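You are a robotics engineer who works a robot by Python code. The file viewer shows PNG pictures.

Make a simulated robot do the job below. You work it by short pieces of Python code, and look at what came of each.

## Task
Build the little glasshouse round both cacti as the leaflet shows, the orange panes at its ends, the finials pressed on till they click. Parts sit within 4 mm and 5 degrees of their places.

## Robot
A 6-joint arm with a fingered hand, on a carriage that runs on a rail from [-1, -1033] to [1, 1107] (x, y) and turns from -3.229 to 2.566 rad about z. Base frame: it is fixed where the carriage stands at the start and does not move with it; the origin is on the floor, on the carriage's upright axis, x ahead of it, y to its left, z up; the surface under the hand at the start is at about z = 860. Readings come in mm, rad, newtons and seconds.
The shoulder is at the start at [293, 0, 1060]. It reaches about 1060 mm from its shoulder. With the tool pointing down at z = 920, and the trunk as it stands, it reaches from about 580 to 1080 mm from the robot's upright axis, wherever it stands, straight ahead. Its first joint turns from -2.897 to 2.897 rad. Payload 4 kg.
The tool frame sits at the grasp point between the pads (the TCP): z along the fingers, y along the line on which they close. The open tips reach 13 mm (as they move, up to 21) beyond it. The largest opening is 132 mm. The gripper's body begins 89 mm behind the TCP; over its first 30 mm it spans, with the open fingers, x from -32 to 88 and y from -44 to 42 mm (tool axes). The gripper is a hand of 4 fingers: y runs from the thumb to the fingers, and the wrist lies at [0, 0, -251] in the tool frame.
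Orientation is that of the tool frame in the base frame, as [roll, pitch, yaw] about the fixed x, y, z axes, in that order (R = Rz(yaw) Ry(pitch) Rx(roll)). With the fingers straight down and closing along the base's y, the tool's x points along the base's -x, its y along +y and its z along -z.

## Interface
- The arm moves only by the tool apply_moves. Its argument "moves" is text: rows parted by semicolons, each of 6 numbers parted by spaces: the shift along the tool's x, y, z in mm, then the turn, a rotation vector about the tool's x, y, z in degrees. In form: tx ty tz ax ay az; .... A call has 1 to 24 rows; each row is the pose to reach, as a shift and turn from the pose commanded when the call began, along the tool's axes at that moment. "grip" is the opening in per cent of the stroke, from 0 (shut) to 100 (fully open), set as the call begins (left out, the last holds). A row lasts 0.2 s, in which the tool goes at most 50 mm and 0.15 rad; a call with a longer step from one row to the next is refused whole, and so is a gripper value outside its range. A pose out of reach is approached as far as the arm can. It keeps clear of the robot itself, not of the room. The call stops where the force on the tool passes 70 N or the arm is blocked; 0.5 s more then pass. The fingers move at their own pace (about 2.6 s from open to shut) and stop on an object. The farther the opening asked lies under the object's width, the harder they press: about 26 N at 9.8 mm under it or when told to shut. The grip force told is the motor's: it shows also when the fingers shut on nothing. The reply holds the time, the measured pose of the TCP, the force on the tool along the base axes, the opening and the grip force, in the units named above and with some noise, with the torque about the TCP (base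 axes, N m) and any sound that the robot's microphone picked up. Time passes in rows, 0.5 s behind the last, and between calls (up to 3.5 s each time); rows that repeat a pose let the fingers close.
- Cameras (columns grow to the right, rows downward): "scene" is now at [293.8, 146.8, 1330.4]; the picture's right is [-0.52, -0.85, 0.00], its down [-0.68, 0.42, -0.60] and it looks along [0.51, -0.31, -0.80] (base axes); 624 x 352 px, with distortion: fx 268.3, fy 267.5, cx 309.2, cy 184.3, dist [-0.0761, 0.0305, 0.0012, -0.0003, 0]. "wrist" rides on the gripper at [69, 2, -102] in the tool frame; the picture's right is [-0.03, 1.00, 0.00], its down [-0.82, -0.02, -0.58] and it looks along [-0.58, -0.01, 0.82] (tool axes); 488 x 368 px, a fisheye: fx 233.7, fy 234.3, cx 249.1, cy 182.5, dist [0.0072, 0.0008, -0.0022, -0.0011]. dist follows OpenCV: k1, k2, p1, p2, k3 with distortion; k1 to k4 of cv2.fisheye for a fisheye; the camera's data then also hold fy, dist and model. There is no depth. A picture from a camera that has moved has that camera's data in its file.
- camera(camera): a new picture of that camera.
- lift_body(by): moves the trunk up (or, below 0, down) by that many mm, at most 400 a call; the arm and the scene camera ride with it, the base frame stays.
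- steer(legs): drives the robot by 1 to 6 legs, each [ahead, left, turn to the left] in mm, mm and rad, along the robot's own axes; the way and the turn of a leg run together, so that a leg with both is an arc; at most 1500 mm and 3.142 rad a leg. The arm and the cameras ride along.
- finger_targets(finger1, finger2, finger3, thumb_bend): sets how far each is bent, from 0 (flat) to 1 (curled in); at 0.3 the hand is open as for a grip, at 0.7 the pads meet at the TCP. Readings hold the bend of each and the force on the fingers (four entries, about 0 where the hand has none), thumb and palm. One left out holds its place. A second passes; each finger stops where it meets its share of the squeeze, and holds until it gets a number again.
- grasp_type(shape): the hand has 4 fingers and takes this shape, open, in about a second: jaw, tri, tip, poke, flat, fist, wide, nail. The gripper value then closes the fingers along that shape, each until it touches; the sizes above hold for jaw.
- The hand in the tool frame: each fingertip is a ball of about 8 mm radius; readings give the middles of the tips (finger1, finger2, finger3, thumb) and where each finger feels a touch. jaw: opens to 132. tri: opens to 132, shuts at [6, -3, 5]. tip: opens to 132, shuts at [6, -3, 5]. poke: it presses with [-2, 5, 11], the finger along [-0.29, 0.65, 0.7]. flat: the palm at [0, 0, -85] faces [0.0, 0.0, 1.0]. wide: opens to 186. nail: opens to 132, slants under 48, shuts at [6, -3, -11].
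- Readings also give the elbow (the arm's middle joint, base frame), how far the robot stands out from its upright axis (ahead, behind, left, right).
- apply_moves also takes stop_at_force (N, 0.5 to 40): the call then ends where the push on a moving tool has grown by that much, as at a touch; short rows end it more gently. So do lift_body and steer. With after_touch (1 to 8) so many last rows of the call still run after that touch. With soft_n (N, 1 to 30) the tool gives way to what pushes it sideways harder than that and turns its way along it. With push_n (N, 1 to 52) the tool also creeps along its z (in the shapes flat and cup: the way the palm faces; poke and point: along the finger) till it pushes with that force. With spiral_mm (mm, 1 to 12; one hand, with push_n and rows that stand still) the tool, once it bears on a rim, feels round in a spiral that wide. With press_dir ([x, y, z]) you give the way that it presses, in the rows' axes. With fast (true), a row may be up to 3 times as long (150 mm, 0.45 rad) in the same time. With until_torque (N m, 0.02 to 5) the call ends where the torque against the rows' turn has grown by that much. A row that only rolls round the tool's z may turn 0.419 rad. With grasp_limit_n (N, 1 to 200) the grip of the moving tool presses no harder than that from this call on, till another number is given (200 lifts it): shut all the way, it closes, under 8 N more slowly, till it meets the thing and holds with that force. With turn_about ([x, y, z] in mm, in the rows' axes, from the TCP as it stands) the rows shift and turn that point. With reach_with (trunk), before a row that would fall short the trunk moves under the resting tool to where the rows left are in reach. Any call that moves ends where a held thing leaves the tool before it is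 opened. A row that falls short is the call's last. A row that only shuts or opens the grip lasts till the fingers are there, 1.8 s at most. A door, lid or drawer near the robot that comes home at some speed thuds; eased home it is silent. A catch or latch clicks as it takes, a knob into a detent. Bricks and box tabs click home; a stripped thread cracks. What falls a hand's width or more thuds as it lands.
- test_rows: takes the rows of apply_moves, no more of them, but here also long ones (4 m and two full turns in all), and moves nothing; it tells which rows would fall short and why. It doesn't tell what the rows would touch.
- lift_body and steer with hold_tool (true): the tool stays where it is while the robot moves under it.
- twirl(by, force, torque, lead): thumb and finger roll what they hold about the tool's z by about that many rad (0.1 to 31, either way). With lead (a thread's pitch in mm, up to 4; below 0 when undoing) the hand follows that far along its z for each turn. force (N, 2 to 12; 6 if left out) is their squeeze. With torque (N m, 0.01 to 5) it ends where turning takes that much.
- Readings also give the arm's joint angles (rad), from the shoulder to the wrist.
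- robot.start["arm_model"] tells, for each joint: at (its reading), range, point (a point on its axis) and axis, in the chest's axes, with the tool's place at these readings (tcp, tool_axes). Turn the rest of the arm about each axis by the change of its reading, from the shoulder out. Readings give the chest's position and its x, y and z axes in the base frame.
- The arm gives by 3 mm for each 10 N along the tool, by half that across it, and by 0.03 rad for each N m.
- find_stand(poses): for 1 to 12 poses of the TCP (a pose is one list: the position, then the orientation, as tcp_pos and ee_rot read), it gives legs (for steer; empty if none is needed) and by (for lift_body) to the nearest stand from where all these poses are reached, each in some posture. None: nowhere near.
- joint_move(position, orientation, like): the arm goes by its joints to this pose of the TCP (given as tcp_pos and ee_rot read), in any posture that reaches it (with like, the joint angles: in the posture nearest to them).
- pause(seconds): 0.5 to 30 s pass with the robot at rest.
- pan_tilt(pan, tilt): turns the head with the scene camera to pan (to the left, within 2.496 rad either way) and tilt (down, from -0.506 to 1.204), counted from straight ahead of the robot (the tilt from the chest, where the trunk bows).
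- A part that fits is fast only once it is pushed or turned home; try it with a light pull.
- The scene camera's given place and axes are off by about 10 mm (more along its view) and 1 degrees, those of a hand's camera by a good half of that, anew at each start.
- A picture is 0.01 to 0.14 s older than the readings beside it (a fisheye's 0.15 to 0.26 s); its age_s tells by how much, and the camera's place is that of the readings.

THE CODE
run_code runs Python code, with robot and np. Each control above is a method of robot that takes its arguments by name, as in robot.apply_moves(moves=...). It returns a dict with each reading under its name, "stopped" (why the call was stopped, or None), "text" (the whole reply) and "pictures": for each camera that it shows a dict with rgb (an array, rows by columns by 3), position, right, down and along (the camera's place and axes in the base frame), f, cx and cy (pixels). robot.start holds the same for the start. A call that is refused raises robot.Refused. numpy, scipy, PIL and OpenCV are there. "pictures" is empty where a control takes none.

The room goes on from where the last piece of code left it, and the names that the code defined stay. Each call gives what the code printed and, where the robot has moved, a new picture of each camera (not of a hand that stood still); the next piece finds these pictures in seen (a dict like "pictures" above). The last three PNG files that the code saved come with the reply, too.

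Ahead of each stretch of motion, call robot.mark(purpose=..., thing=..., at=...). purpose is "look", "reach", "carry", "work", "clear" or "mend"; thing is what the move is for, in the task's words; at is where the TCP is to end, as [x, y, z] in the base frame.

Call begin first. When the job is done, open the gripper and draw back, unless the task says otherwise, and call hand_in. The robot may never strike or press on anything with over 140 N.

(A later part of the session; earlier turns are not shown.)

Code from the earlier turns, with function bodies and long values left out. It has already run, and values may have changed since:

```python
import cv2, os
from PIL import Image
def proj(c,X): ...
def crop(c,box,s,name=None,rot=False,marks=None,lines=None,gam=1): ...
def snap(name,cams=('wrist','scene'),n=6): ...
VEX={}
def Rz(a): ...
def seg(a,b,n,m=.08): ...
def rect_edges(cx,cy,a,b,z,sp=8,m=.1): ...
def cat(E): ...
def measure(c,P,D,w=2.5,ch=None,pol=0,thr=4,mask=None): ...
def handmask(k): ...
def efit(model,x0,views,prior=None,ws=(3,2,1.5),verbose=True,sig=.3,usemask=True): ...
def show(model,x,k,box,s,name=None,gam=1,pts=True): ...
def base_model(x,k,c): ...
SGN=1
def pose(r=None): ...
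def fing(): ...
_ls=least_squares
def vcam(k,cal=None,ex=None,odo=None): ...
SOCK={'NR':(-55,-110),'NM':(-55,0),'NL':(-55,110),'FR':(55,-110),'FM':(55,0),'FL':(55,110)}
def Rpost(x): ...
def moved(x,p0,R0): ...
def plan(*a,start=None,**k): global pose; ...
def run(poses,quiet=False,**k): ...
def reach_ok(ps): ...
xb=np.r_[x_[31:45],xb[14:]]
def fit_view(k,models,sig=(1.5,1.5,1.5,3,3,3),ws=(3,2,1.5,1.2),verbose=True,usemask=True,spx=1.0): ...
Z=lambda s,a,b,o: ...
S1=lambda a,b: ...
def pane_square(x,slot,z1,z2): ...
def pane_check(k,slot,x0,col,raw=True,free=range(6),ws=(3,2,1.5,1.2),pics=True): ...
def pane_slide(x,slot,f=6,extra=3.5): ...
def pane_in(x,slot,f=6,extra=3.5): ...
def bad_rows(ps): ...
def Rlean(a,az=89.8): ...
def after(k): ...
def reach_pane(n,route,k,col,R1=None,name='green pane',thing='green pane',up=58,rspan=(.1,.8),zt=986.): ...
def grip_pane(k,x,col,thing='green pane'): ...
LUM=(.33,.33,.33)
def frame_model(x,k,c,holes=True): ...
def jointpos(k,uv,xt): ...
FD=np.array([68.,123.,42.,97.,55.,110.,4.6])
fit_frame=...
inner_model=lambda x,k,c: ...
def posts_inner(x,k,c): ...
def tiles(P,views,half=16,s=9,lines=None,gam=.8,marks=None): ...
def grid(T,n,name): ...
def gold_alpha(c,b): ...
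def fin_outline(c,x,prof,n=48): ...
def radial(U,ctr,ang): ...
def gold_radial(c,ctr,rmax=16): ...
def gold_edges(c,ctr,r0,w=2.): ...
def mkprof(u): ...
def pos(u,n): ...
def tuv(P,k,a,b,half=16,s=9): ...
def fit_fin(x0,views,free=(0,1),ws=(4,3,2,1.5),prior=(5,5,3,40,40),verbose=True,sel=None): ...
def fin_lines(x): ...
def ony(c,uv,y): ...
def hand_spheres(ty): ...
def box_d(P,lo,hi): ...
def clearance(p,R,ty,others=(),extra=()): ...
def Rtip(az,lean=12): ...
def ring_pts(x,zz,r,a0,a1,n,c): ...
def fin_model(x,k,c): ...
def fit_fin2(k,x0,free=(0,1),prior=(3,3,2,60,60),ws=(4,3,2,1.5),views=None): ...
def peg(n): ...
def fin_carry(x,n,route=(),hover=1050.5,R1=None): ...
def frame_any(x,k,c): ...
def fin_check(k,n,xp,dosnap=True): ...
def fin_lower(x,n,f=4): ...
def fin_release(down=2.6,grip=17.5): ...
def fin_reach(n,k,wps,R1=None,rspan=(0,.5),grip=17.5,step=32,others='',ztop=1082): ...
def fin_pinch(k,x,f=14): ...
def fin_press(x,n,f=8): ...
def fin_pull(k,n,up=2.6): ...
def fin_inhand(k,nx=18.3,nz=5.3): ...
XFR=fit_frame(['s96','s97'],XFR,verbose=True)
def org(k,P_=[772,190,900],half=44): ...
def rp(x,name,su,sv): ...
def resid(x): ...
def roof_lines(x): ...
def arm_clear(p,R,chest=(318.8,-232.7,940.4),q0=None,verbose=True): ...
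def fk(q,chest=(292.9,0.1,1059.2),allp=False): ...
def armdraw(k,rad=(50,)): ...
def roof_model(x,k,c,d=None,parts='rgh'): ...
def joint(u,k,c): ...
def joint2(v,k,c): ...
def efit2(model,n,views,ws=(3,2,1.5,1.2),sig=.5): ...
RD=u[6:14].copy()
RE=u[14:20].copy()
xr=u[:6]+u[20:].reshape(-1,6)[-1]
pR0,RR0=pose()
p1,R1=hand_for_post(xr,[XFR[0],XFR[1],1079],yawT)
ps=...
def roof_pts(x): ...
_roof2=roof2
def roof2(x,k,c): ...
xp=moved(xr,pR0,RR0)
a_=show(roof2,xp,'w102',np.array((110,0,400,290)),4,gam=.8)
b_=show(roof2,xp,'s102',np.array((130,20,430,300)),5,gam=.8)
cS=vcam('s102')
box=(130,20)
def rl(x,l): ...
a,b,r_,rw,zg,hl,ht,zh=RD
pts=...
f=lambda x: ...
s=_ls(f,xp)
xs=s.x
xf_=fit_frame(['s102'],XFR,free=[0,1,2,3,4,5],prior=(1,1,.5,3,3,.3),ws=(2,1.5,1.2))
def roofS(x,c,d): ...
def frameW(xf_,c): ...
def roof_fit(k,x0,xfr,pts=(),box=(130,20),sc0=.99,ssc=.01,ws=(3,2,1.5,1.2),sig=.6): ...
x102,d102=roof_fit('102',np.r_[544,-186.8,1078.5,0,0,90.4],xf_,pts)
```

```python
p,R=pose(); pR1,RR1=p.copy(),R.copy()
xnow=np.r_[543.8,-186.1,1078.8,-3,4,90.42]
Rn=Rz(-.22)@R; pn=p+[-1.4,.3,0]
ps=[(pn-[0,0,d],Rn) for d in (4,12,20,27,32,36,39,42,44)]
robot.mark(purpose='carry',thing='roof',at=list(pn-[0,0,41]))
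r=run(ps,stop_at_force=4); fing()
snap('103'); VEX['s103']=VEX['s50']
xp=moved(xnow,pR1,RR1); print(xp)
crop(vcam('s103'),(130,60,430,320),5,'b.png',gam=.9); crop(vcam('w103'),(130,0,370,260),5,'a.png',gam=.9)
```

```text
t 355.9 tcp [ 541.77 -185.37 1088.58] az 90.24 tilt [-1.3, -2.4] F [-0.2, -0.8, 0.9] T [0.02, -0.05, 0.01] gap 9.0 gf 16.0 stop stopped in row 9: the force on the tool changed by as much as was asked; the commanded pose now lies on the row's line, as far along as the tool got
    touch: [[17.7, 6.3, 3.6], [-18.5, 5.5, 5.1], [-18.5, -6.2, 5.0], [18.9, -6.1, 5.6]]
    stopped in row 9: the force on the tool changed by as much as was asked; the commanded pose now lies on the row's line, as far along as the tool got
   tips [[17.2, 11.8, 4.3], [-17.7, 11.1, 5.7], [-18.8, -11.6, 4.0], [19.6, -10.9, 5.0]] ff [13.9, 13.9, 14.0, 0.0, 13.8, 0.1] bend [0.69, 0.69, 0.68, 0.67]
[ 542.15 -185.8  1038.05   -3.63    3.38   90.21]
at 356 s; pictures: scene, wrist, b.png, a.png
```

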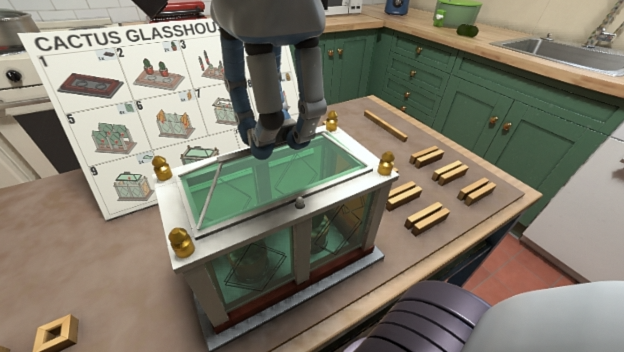

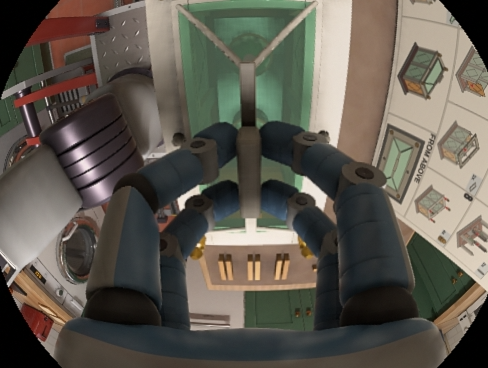

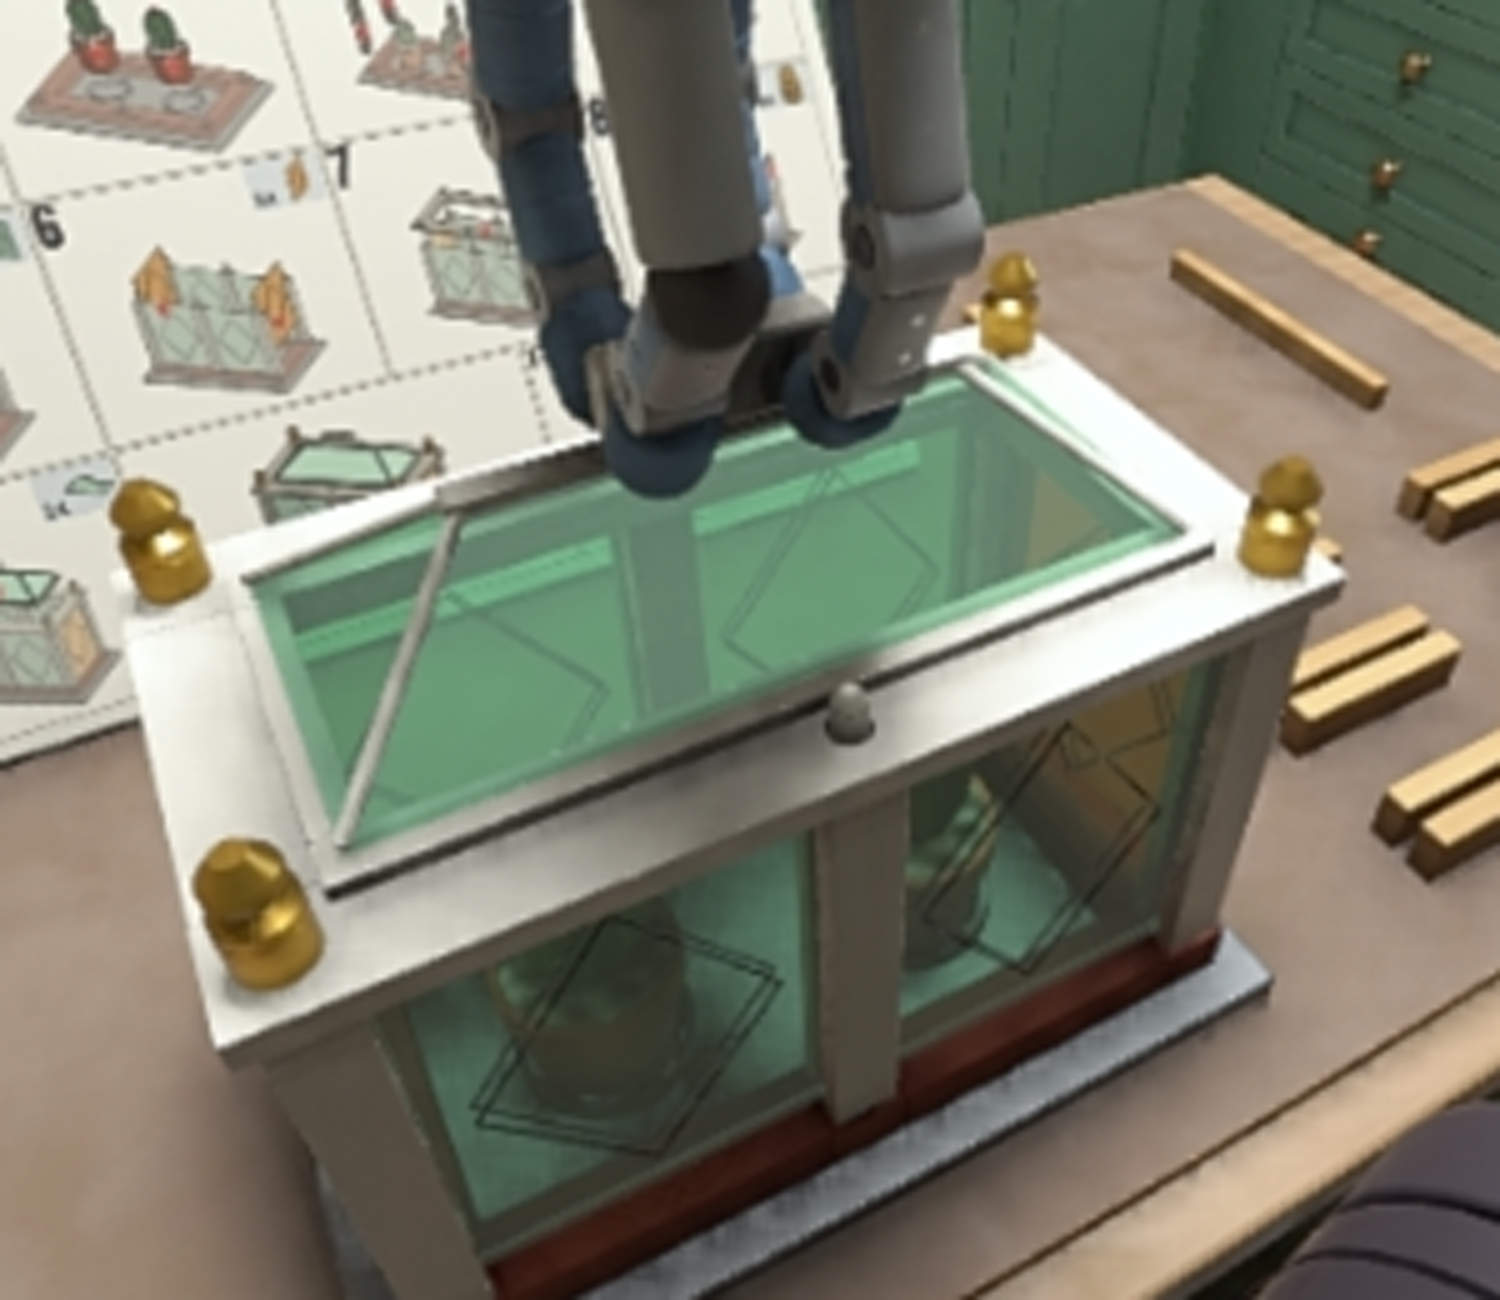

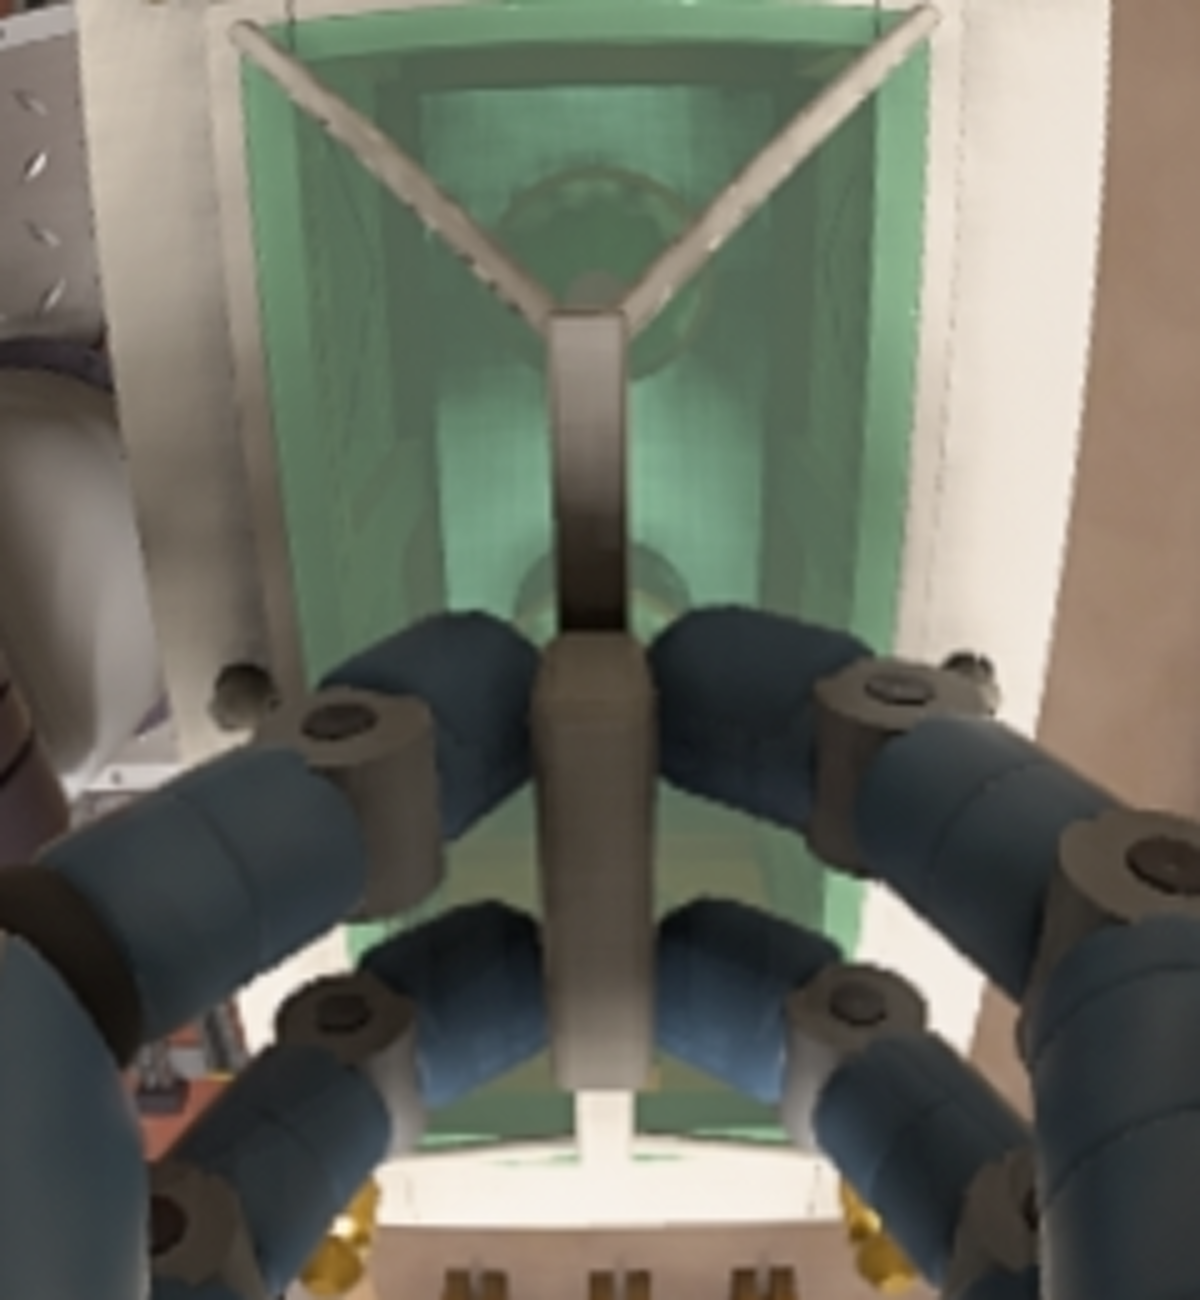

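```python
p,R=pose()
pf=np.array([565.,-105,1225])
ps=[(p,R)]*3+[(p+[0,0,8],R),(p+[0,0,28],R)]
ps+=plan([p+[0,0,75],pf],R,step=35,rnd=35,hold=2,start=ps[-1])
assert reach_ok(ps)
robot.mark(purpose='clear',thing='roof',at=list(pf))
r=run(ps,grip=100); fing()
snap('104'); VEX['s104']=VEX['s50']
crop(vcam('s104'),(130,70,430,352),5,'b.png',gam=.9); crop(vcam('w104'),(110,30,390,330),5,'a.png',gam=.9)
```

```text
t 361.9 tcp [ 565.83 -107.   1225.55] az 90.25 tilt [-1.9, -4.8] F [0.0, -0.3, 0.0] T [0.02, 0.01, 0.0] gap 185.9 gf 0.0 stop None
    mean force: [0.46, 0.03, 0.39]
   tips [[17.7, 102.8, -13.9], [-18.0, 104.1, -12.7], [-17.3, -102.3, -13.6], [19.0, -101.6, -14.4]] ff [0.0, 0.1, 0.0, 0.0, 0.0, 0.2] bend [0.01, 0.01, 0.02, 0.0]
at 362 s; pictures: scene, wrist, b.png, a.png
```

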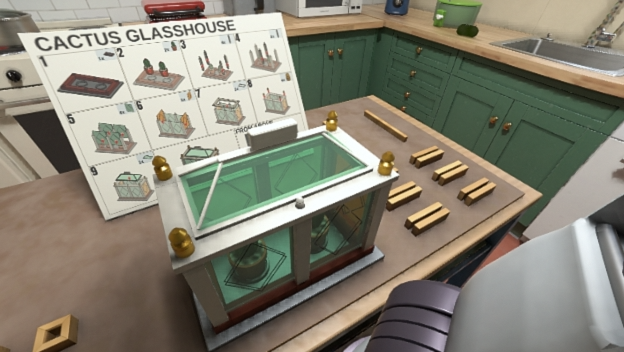

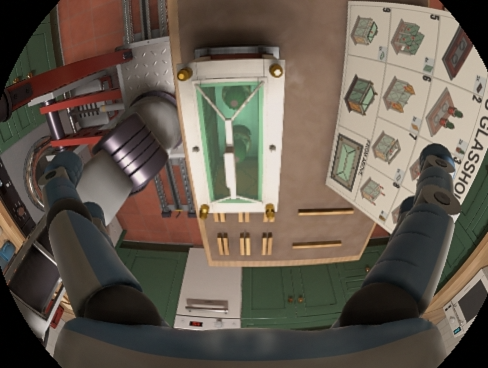

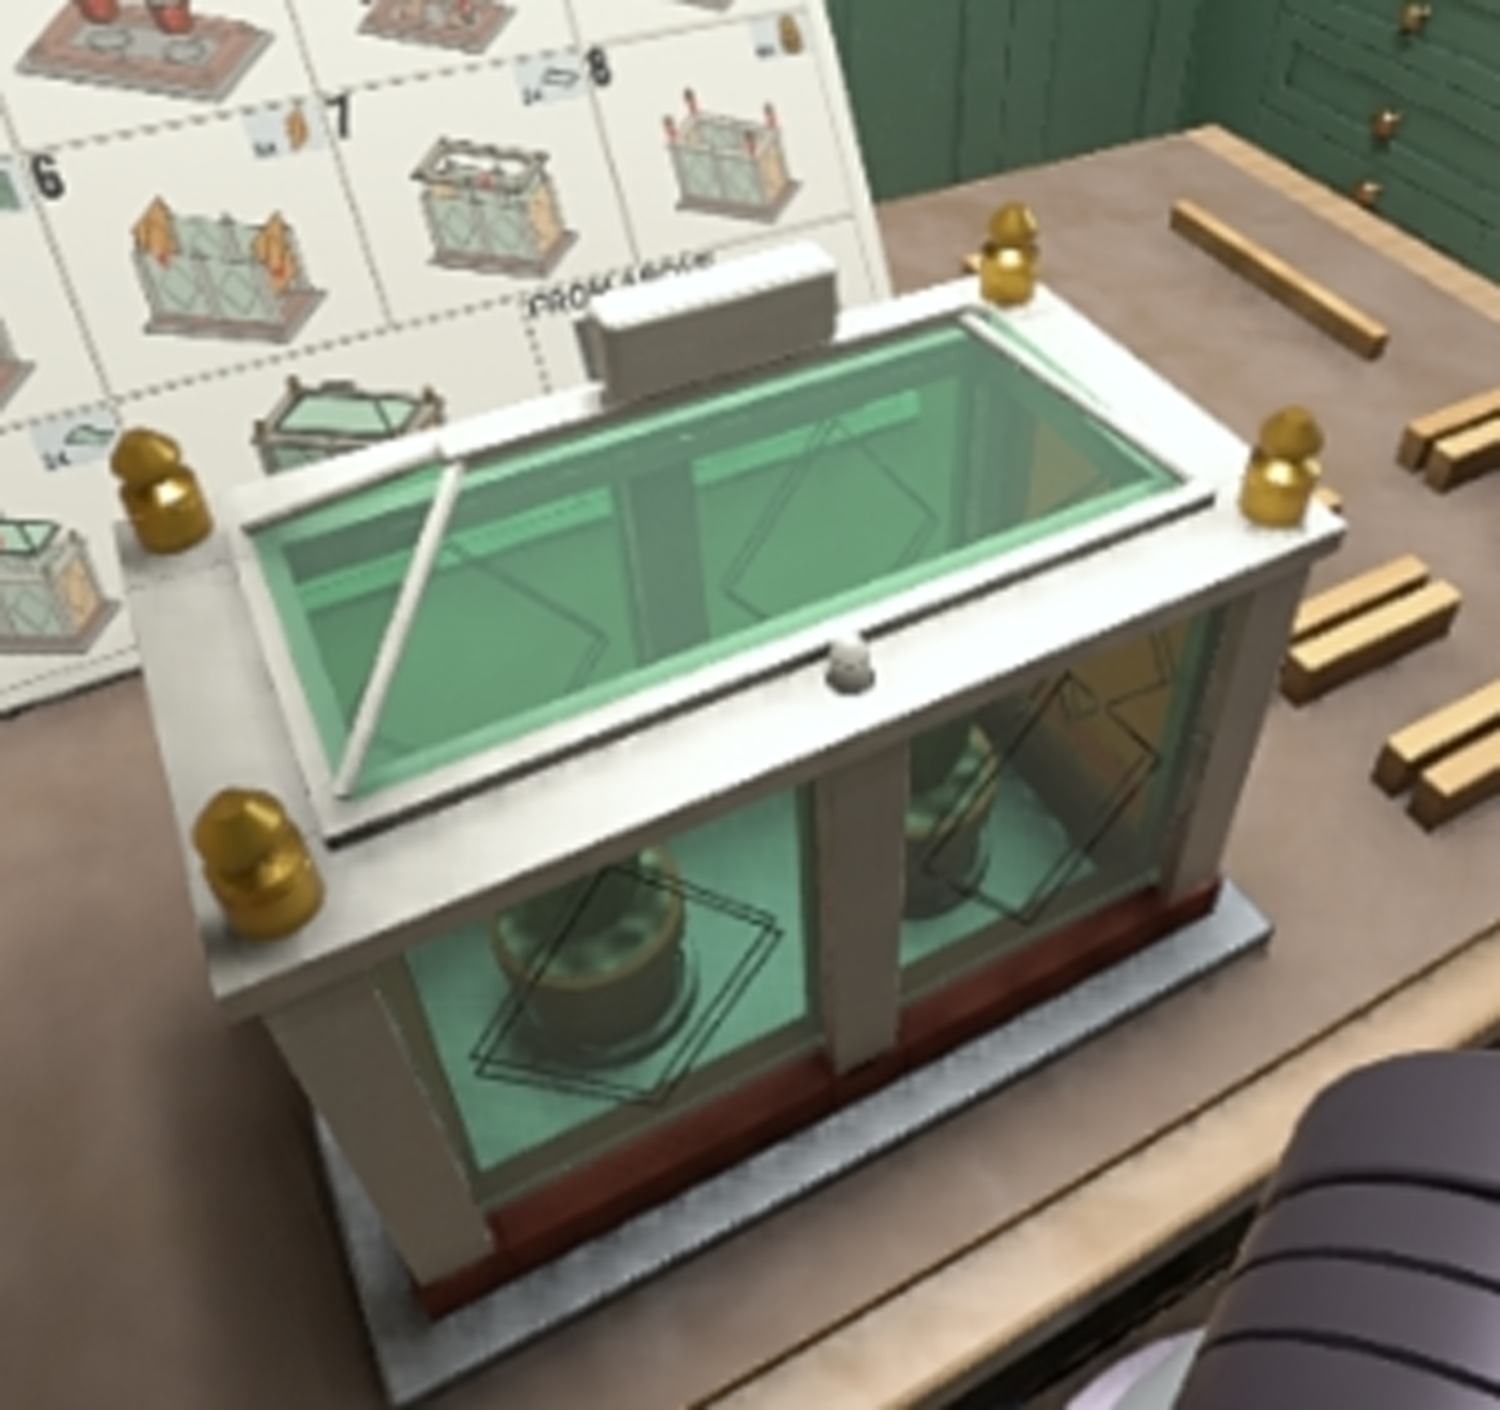

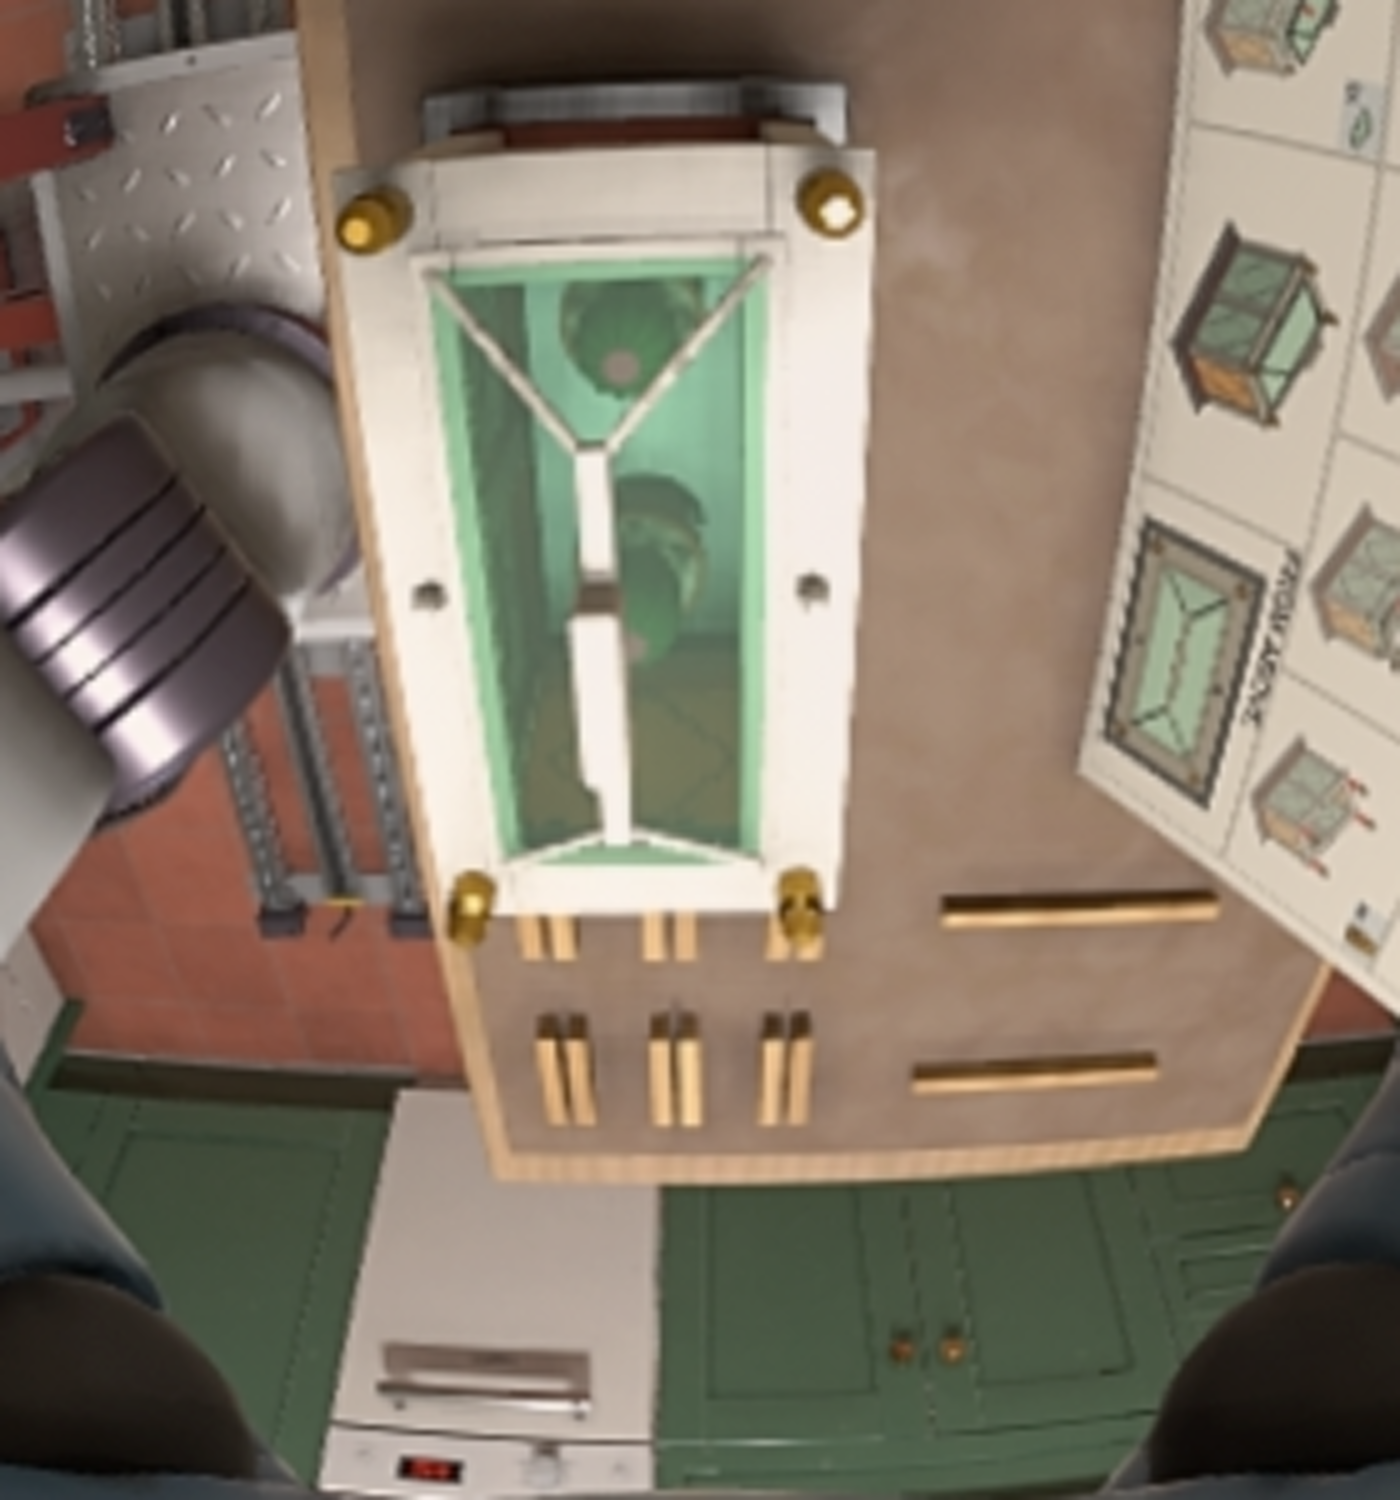

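```python
xbf=efit(base_model,xb,['s104'],prior=[2]*len(xb)); print('base',xb)
xfr=fit_frame(['s104'],xf_,prior=(1,1,1,4,4,.4),ws=(2,1.5,1.2))
VEX['w104']=fit_view('w104',[(lambda x,k,c:frame_model(x,k,c,holes=False)[:1],xfr)],usemask=False)
d_=RD*.992
def rm(x,k,c):
    if k[0]=='s': return roofS(x,c,d_)[2:]+roof_model(np.r_[x,d_],k,c,parts='h')
    return roof2(np.r_[x,d_],k,c)[1:]
xroof=efit(rm,np.r_[xfr[:2],1038,0,0,90.2],['s104','w104'],prior=[3,3,3,15,15,2],usemask=False)
print('roof - frame',xroof[:3]-xfr[:3])
L_=[]
for n in ('NR','NL','FR','FL'):
    c_=rl(xfr,np.r_[SOCK[n],0]); th=np.linspace(0,2*np.pi,17)
    L_+=[c_+np.c_[8*np.cos(th),8*np.sin(th),0*th],c_+np.c_[3.2*np.cos(th),3.2*np.sin(th),0*th+27]]
T=[]
for n in ('NR','NL','FR','FL'): T+=tiles(rl(xfr,np.r_[SOCK[n],13]),['s104','w104'],half=22,s=10,lines=L_)
grid(T,4,'a.png')
Image.fromarray(show(rm,xroof,'s104',np.array((130,90,430,300)),5)).save('b.png')
```

```text
fit [ 541.73 -185.28   -0.09   78.81  133.99  877.86   66.02  121.81  895.51   43.43   98.16   55.    110.19    7.77   50.     24.    876.  ] 
 sd [0.89 0.41 0.06 0.34 0.58 1.43 0.75 0.65 1.49 0.78 0.46 1.46 1.47 1.44 2.   2.   2.  ] n 83 med px 0.10
base [ 541.83 -185.65   -0.2    78.58  133.32  877.07   66.08  121.01  895.78   43.71   98.65   54.71  109.58    6.68   50.     24.    876.  ]
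fit [ 542.22 -185.93 1033.56   -2.17    0.22    0.11] 
 sd [0.21 0.11 0.2  1.5  1.67 0.08] n 134 med px 0.17
   view w104 dpos [0.04 0.38 0.41] drot [ 0.09 -0.21  0.55] n 86 med 0.18
fit [ 541.21 -185.86 1039.57   -2.3    -1.21   90.25] 
 sd [0.07 0.07 0.16 3.74 1.98 0.08] n 178 med px 0.15
roof - frame [-1.02  0.08  6.01]
at 362 s; pictures: a.png, b.png
```

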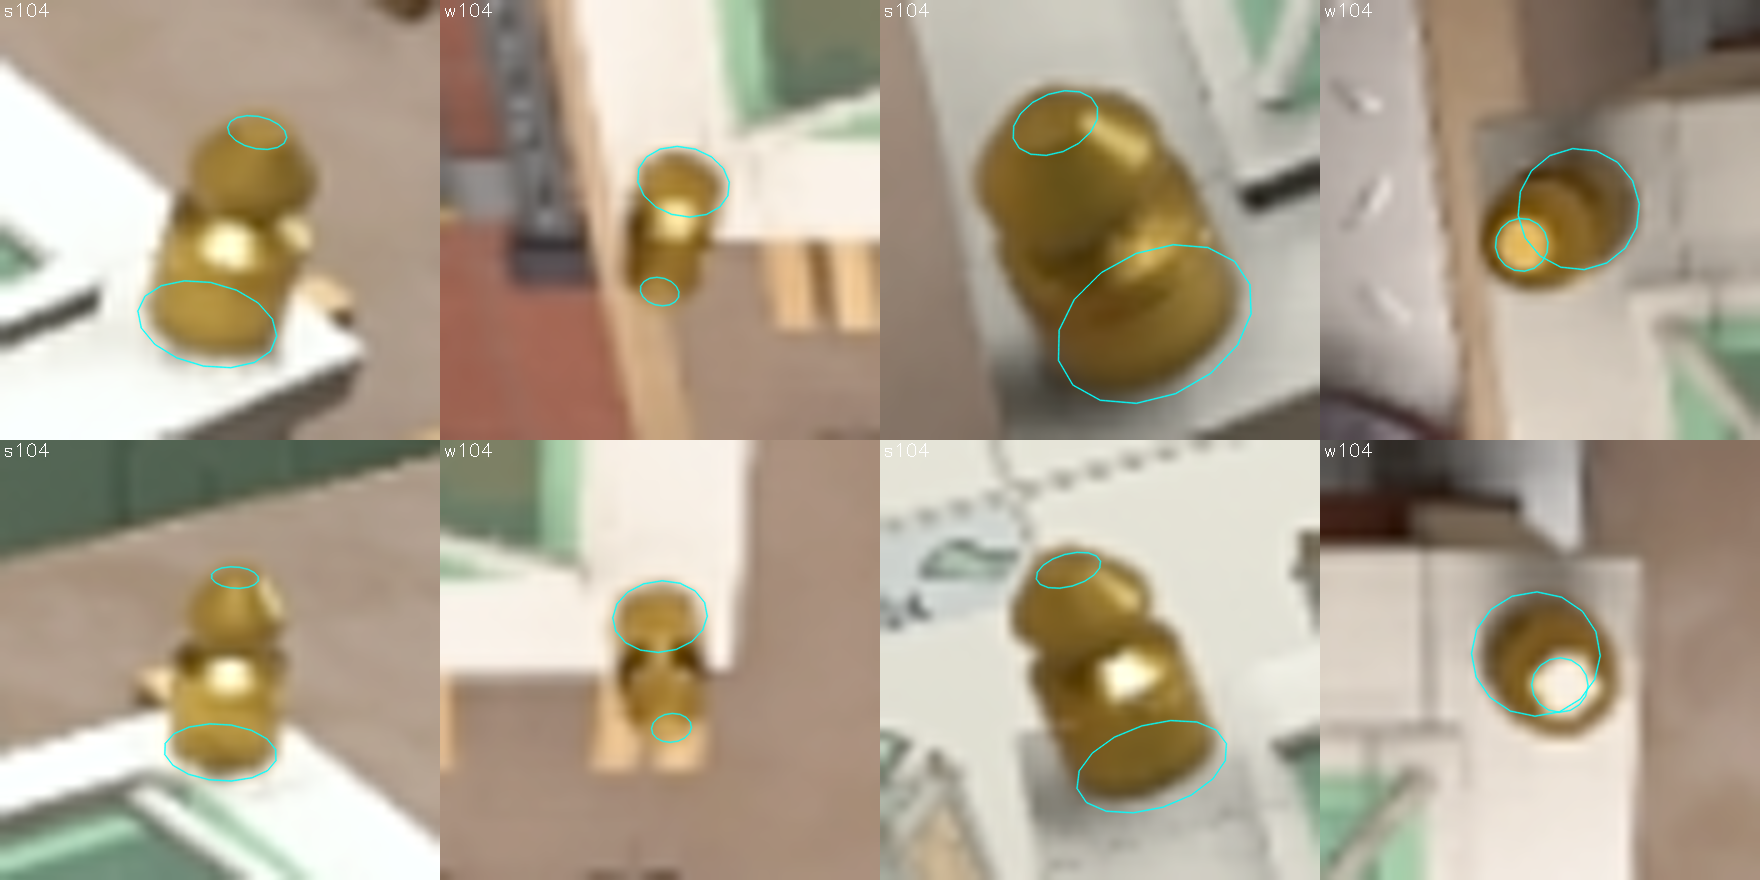

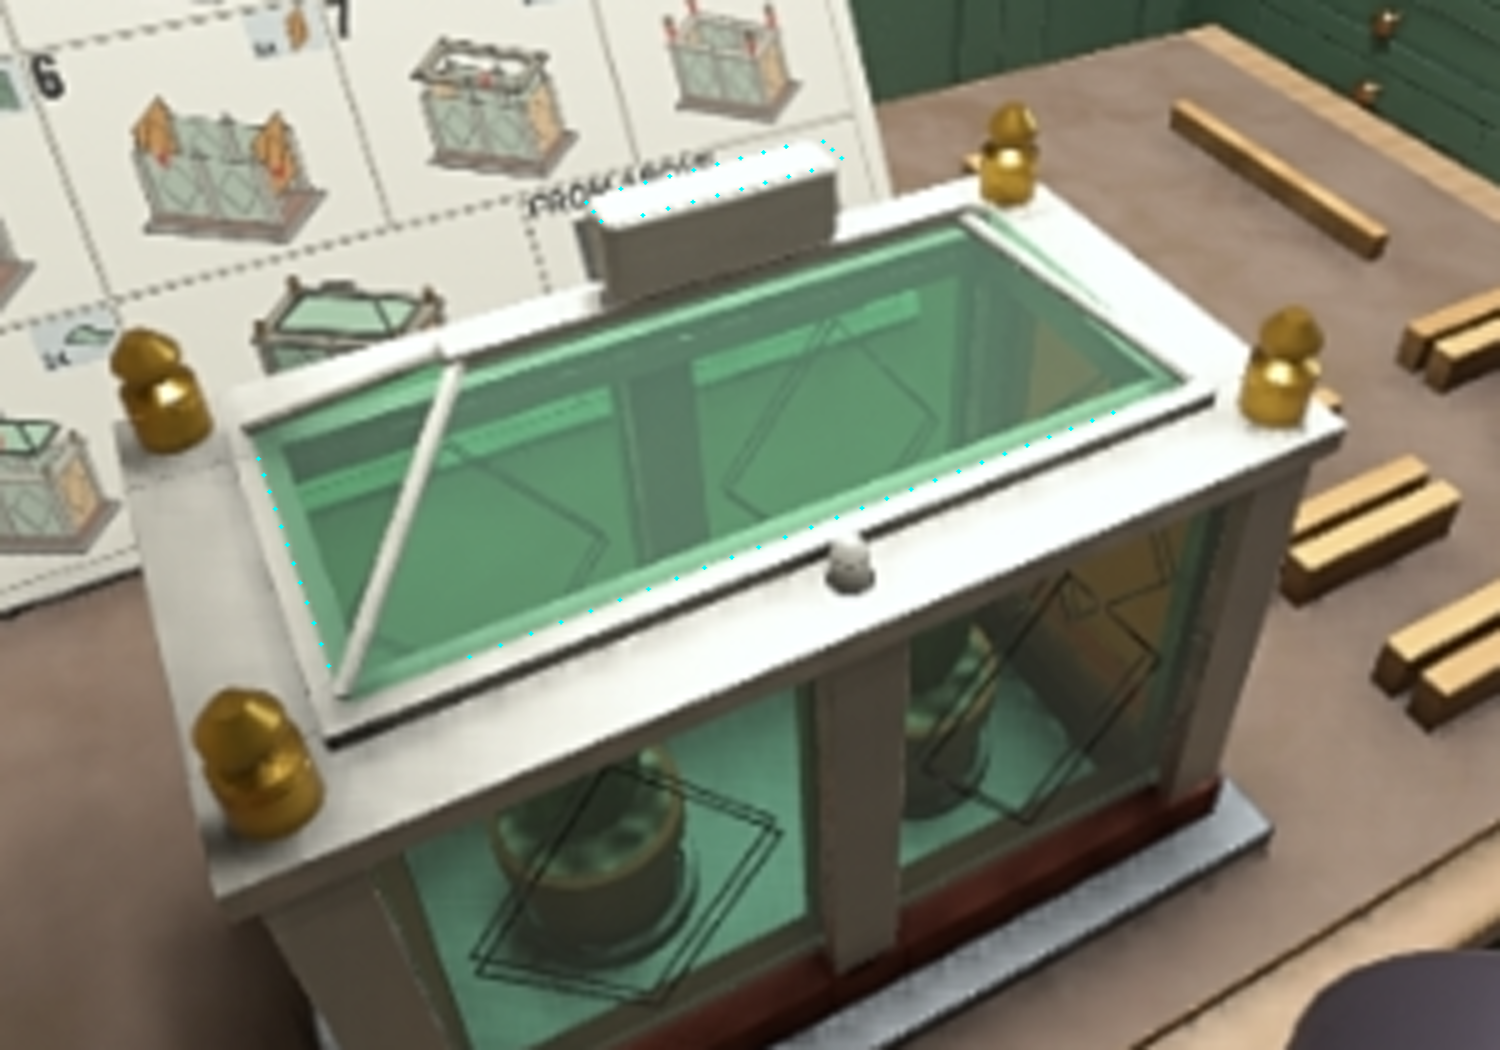

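```python
a,b=100.,47.
xo=np.r_[xroof[:2],xfr[2],xfr[3],xfr[4],xroof[5]]
ring_=lambda z:[rl(xo,(sx*a,sy*b,z)) for sx,sy in[(1,1),(1,-1),(-1,-1),(-1,1),(1,1)]]
T=[]
for l in [(a,b,2),(-a,b,2)]:
    T+=tiles(rl(xo,l),['s104'],half=14,s=16,gam=1); T+=tiles(rl(xo,l),['s104'],half=14,s=16,lines=[ring_(0),ring_(4)],gam=1)
x_=x102
for l in [(a,b,-2),(-a,b,-2)]:
    T+=tiles(rl(x_,l),['s102'],half=14,s=16,gam=1); T+=tiles(rl(x_,l),['s102'],half=14,s=16,lines=[[rl(x_,(sx*a,sy*b,z)) for sx,sy in[(1,1),(1,-1),(-1,-1),(-1,1),(1,1)]] for z in(0,-4)],gam=1)
grid(T,4,'a.png')
```

```text
at 362 s; pictures: a.png
```

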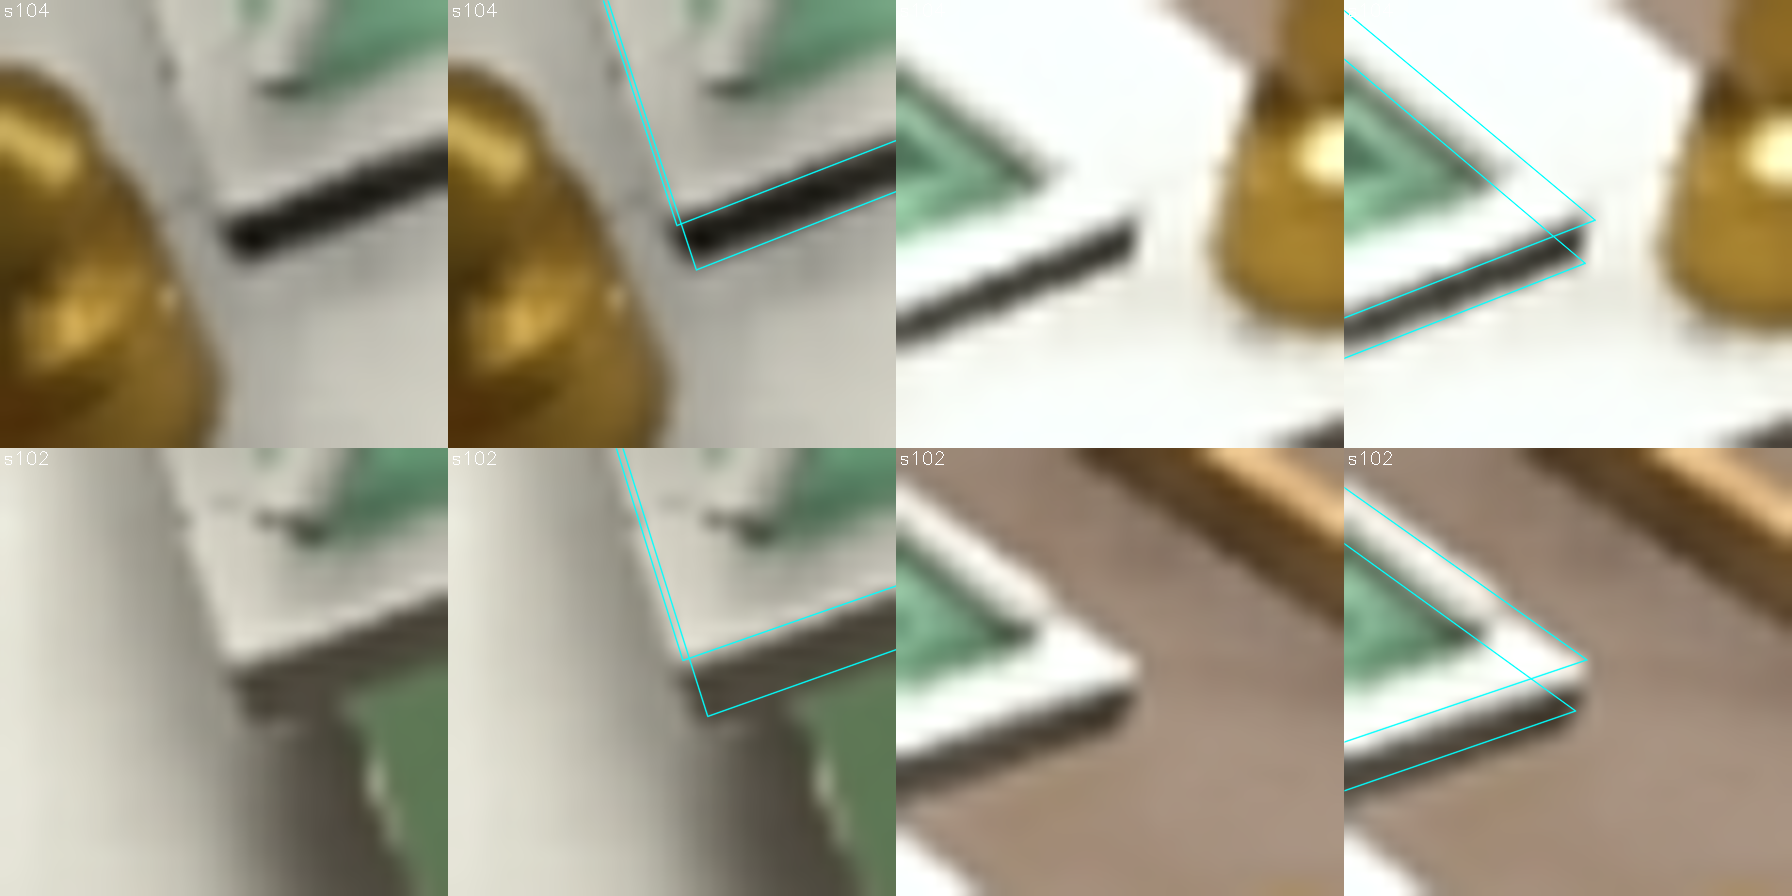

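Request:
hand_in()

```text
Handed in.
```

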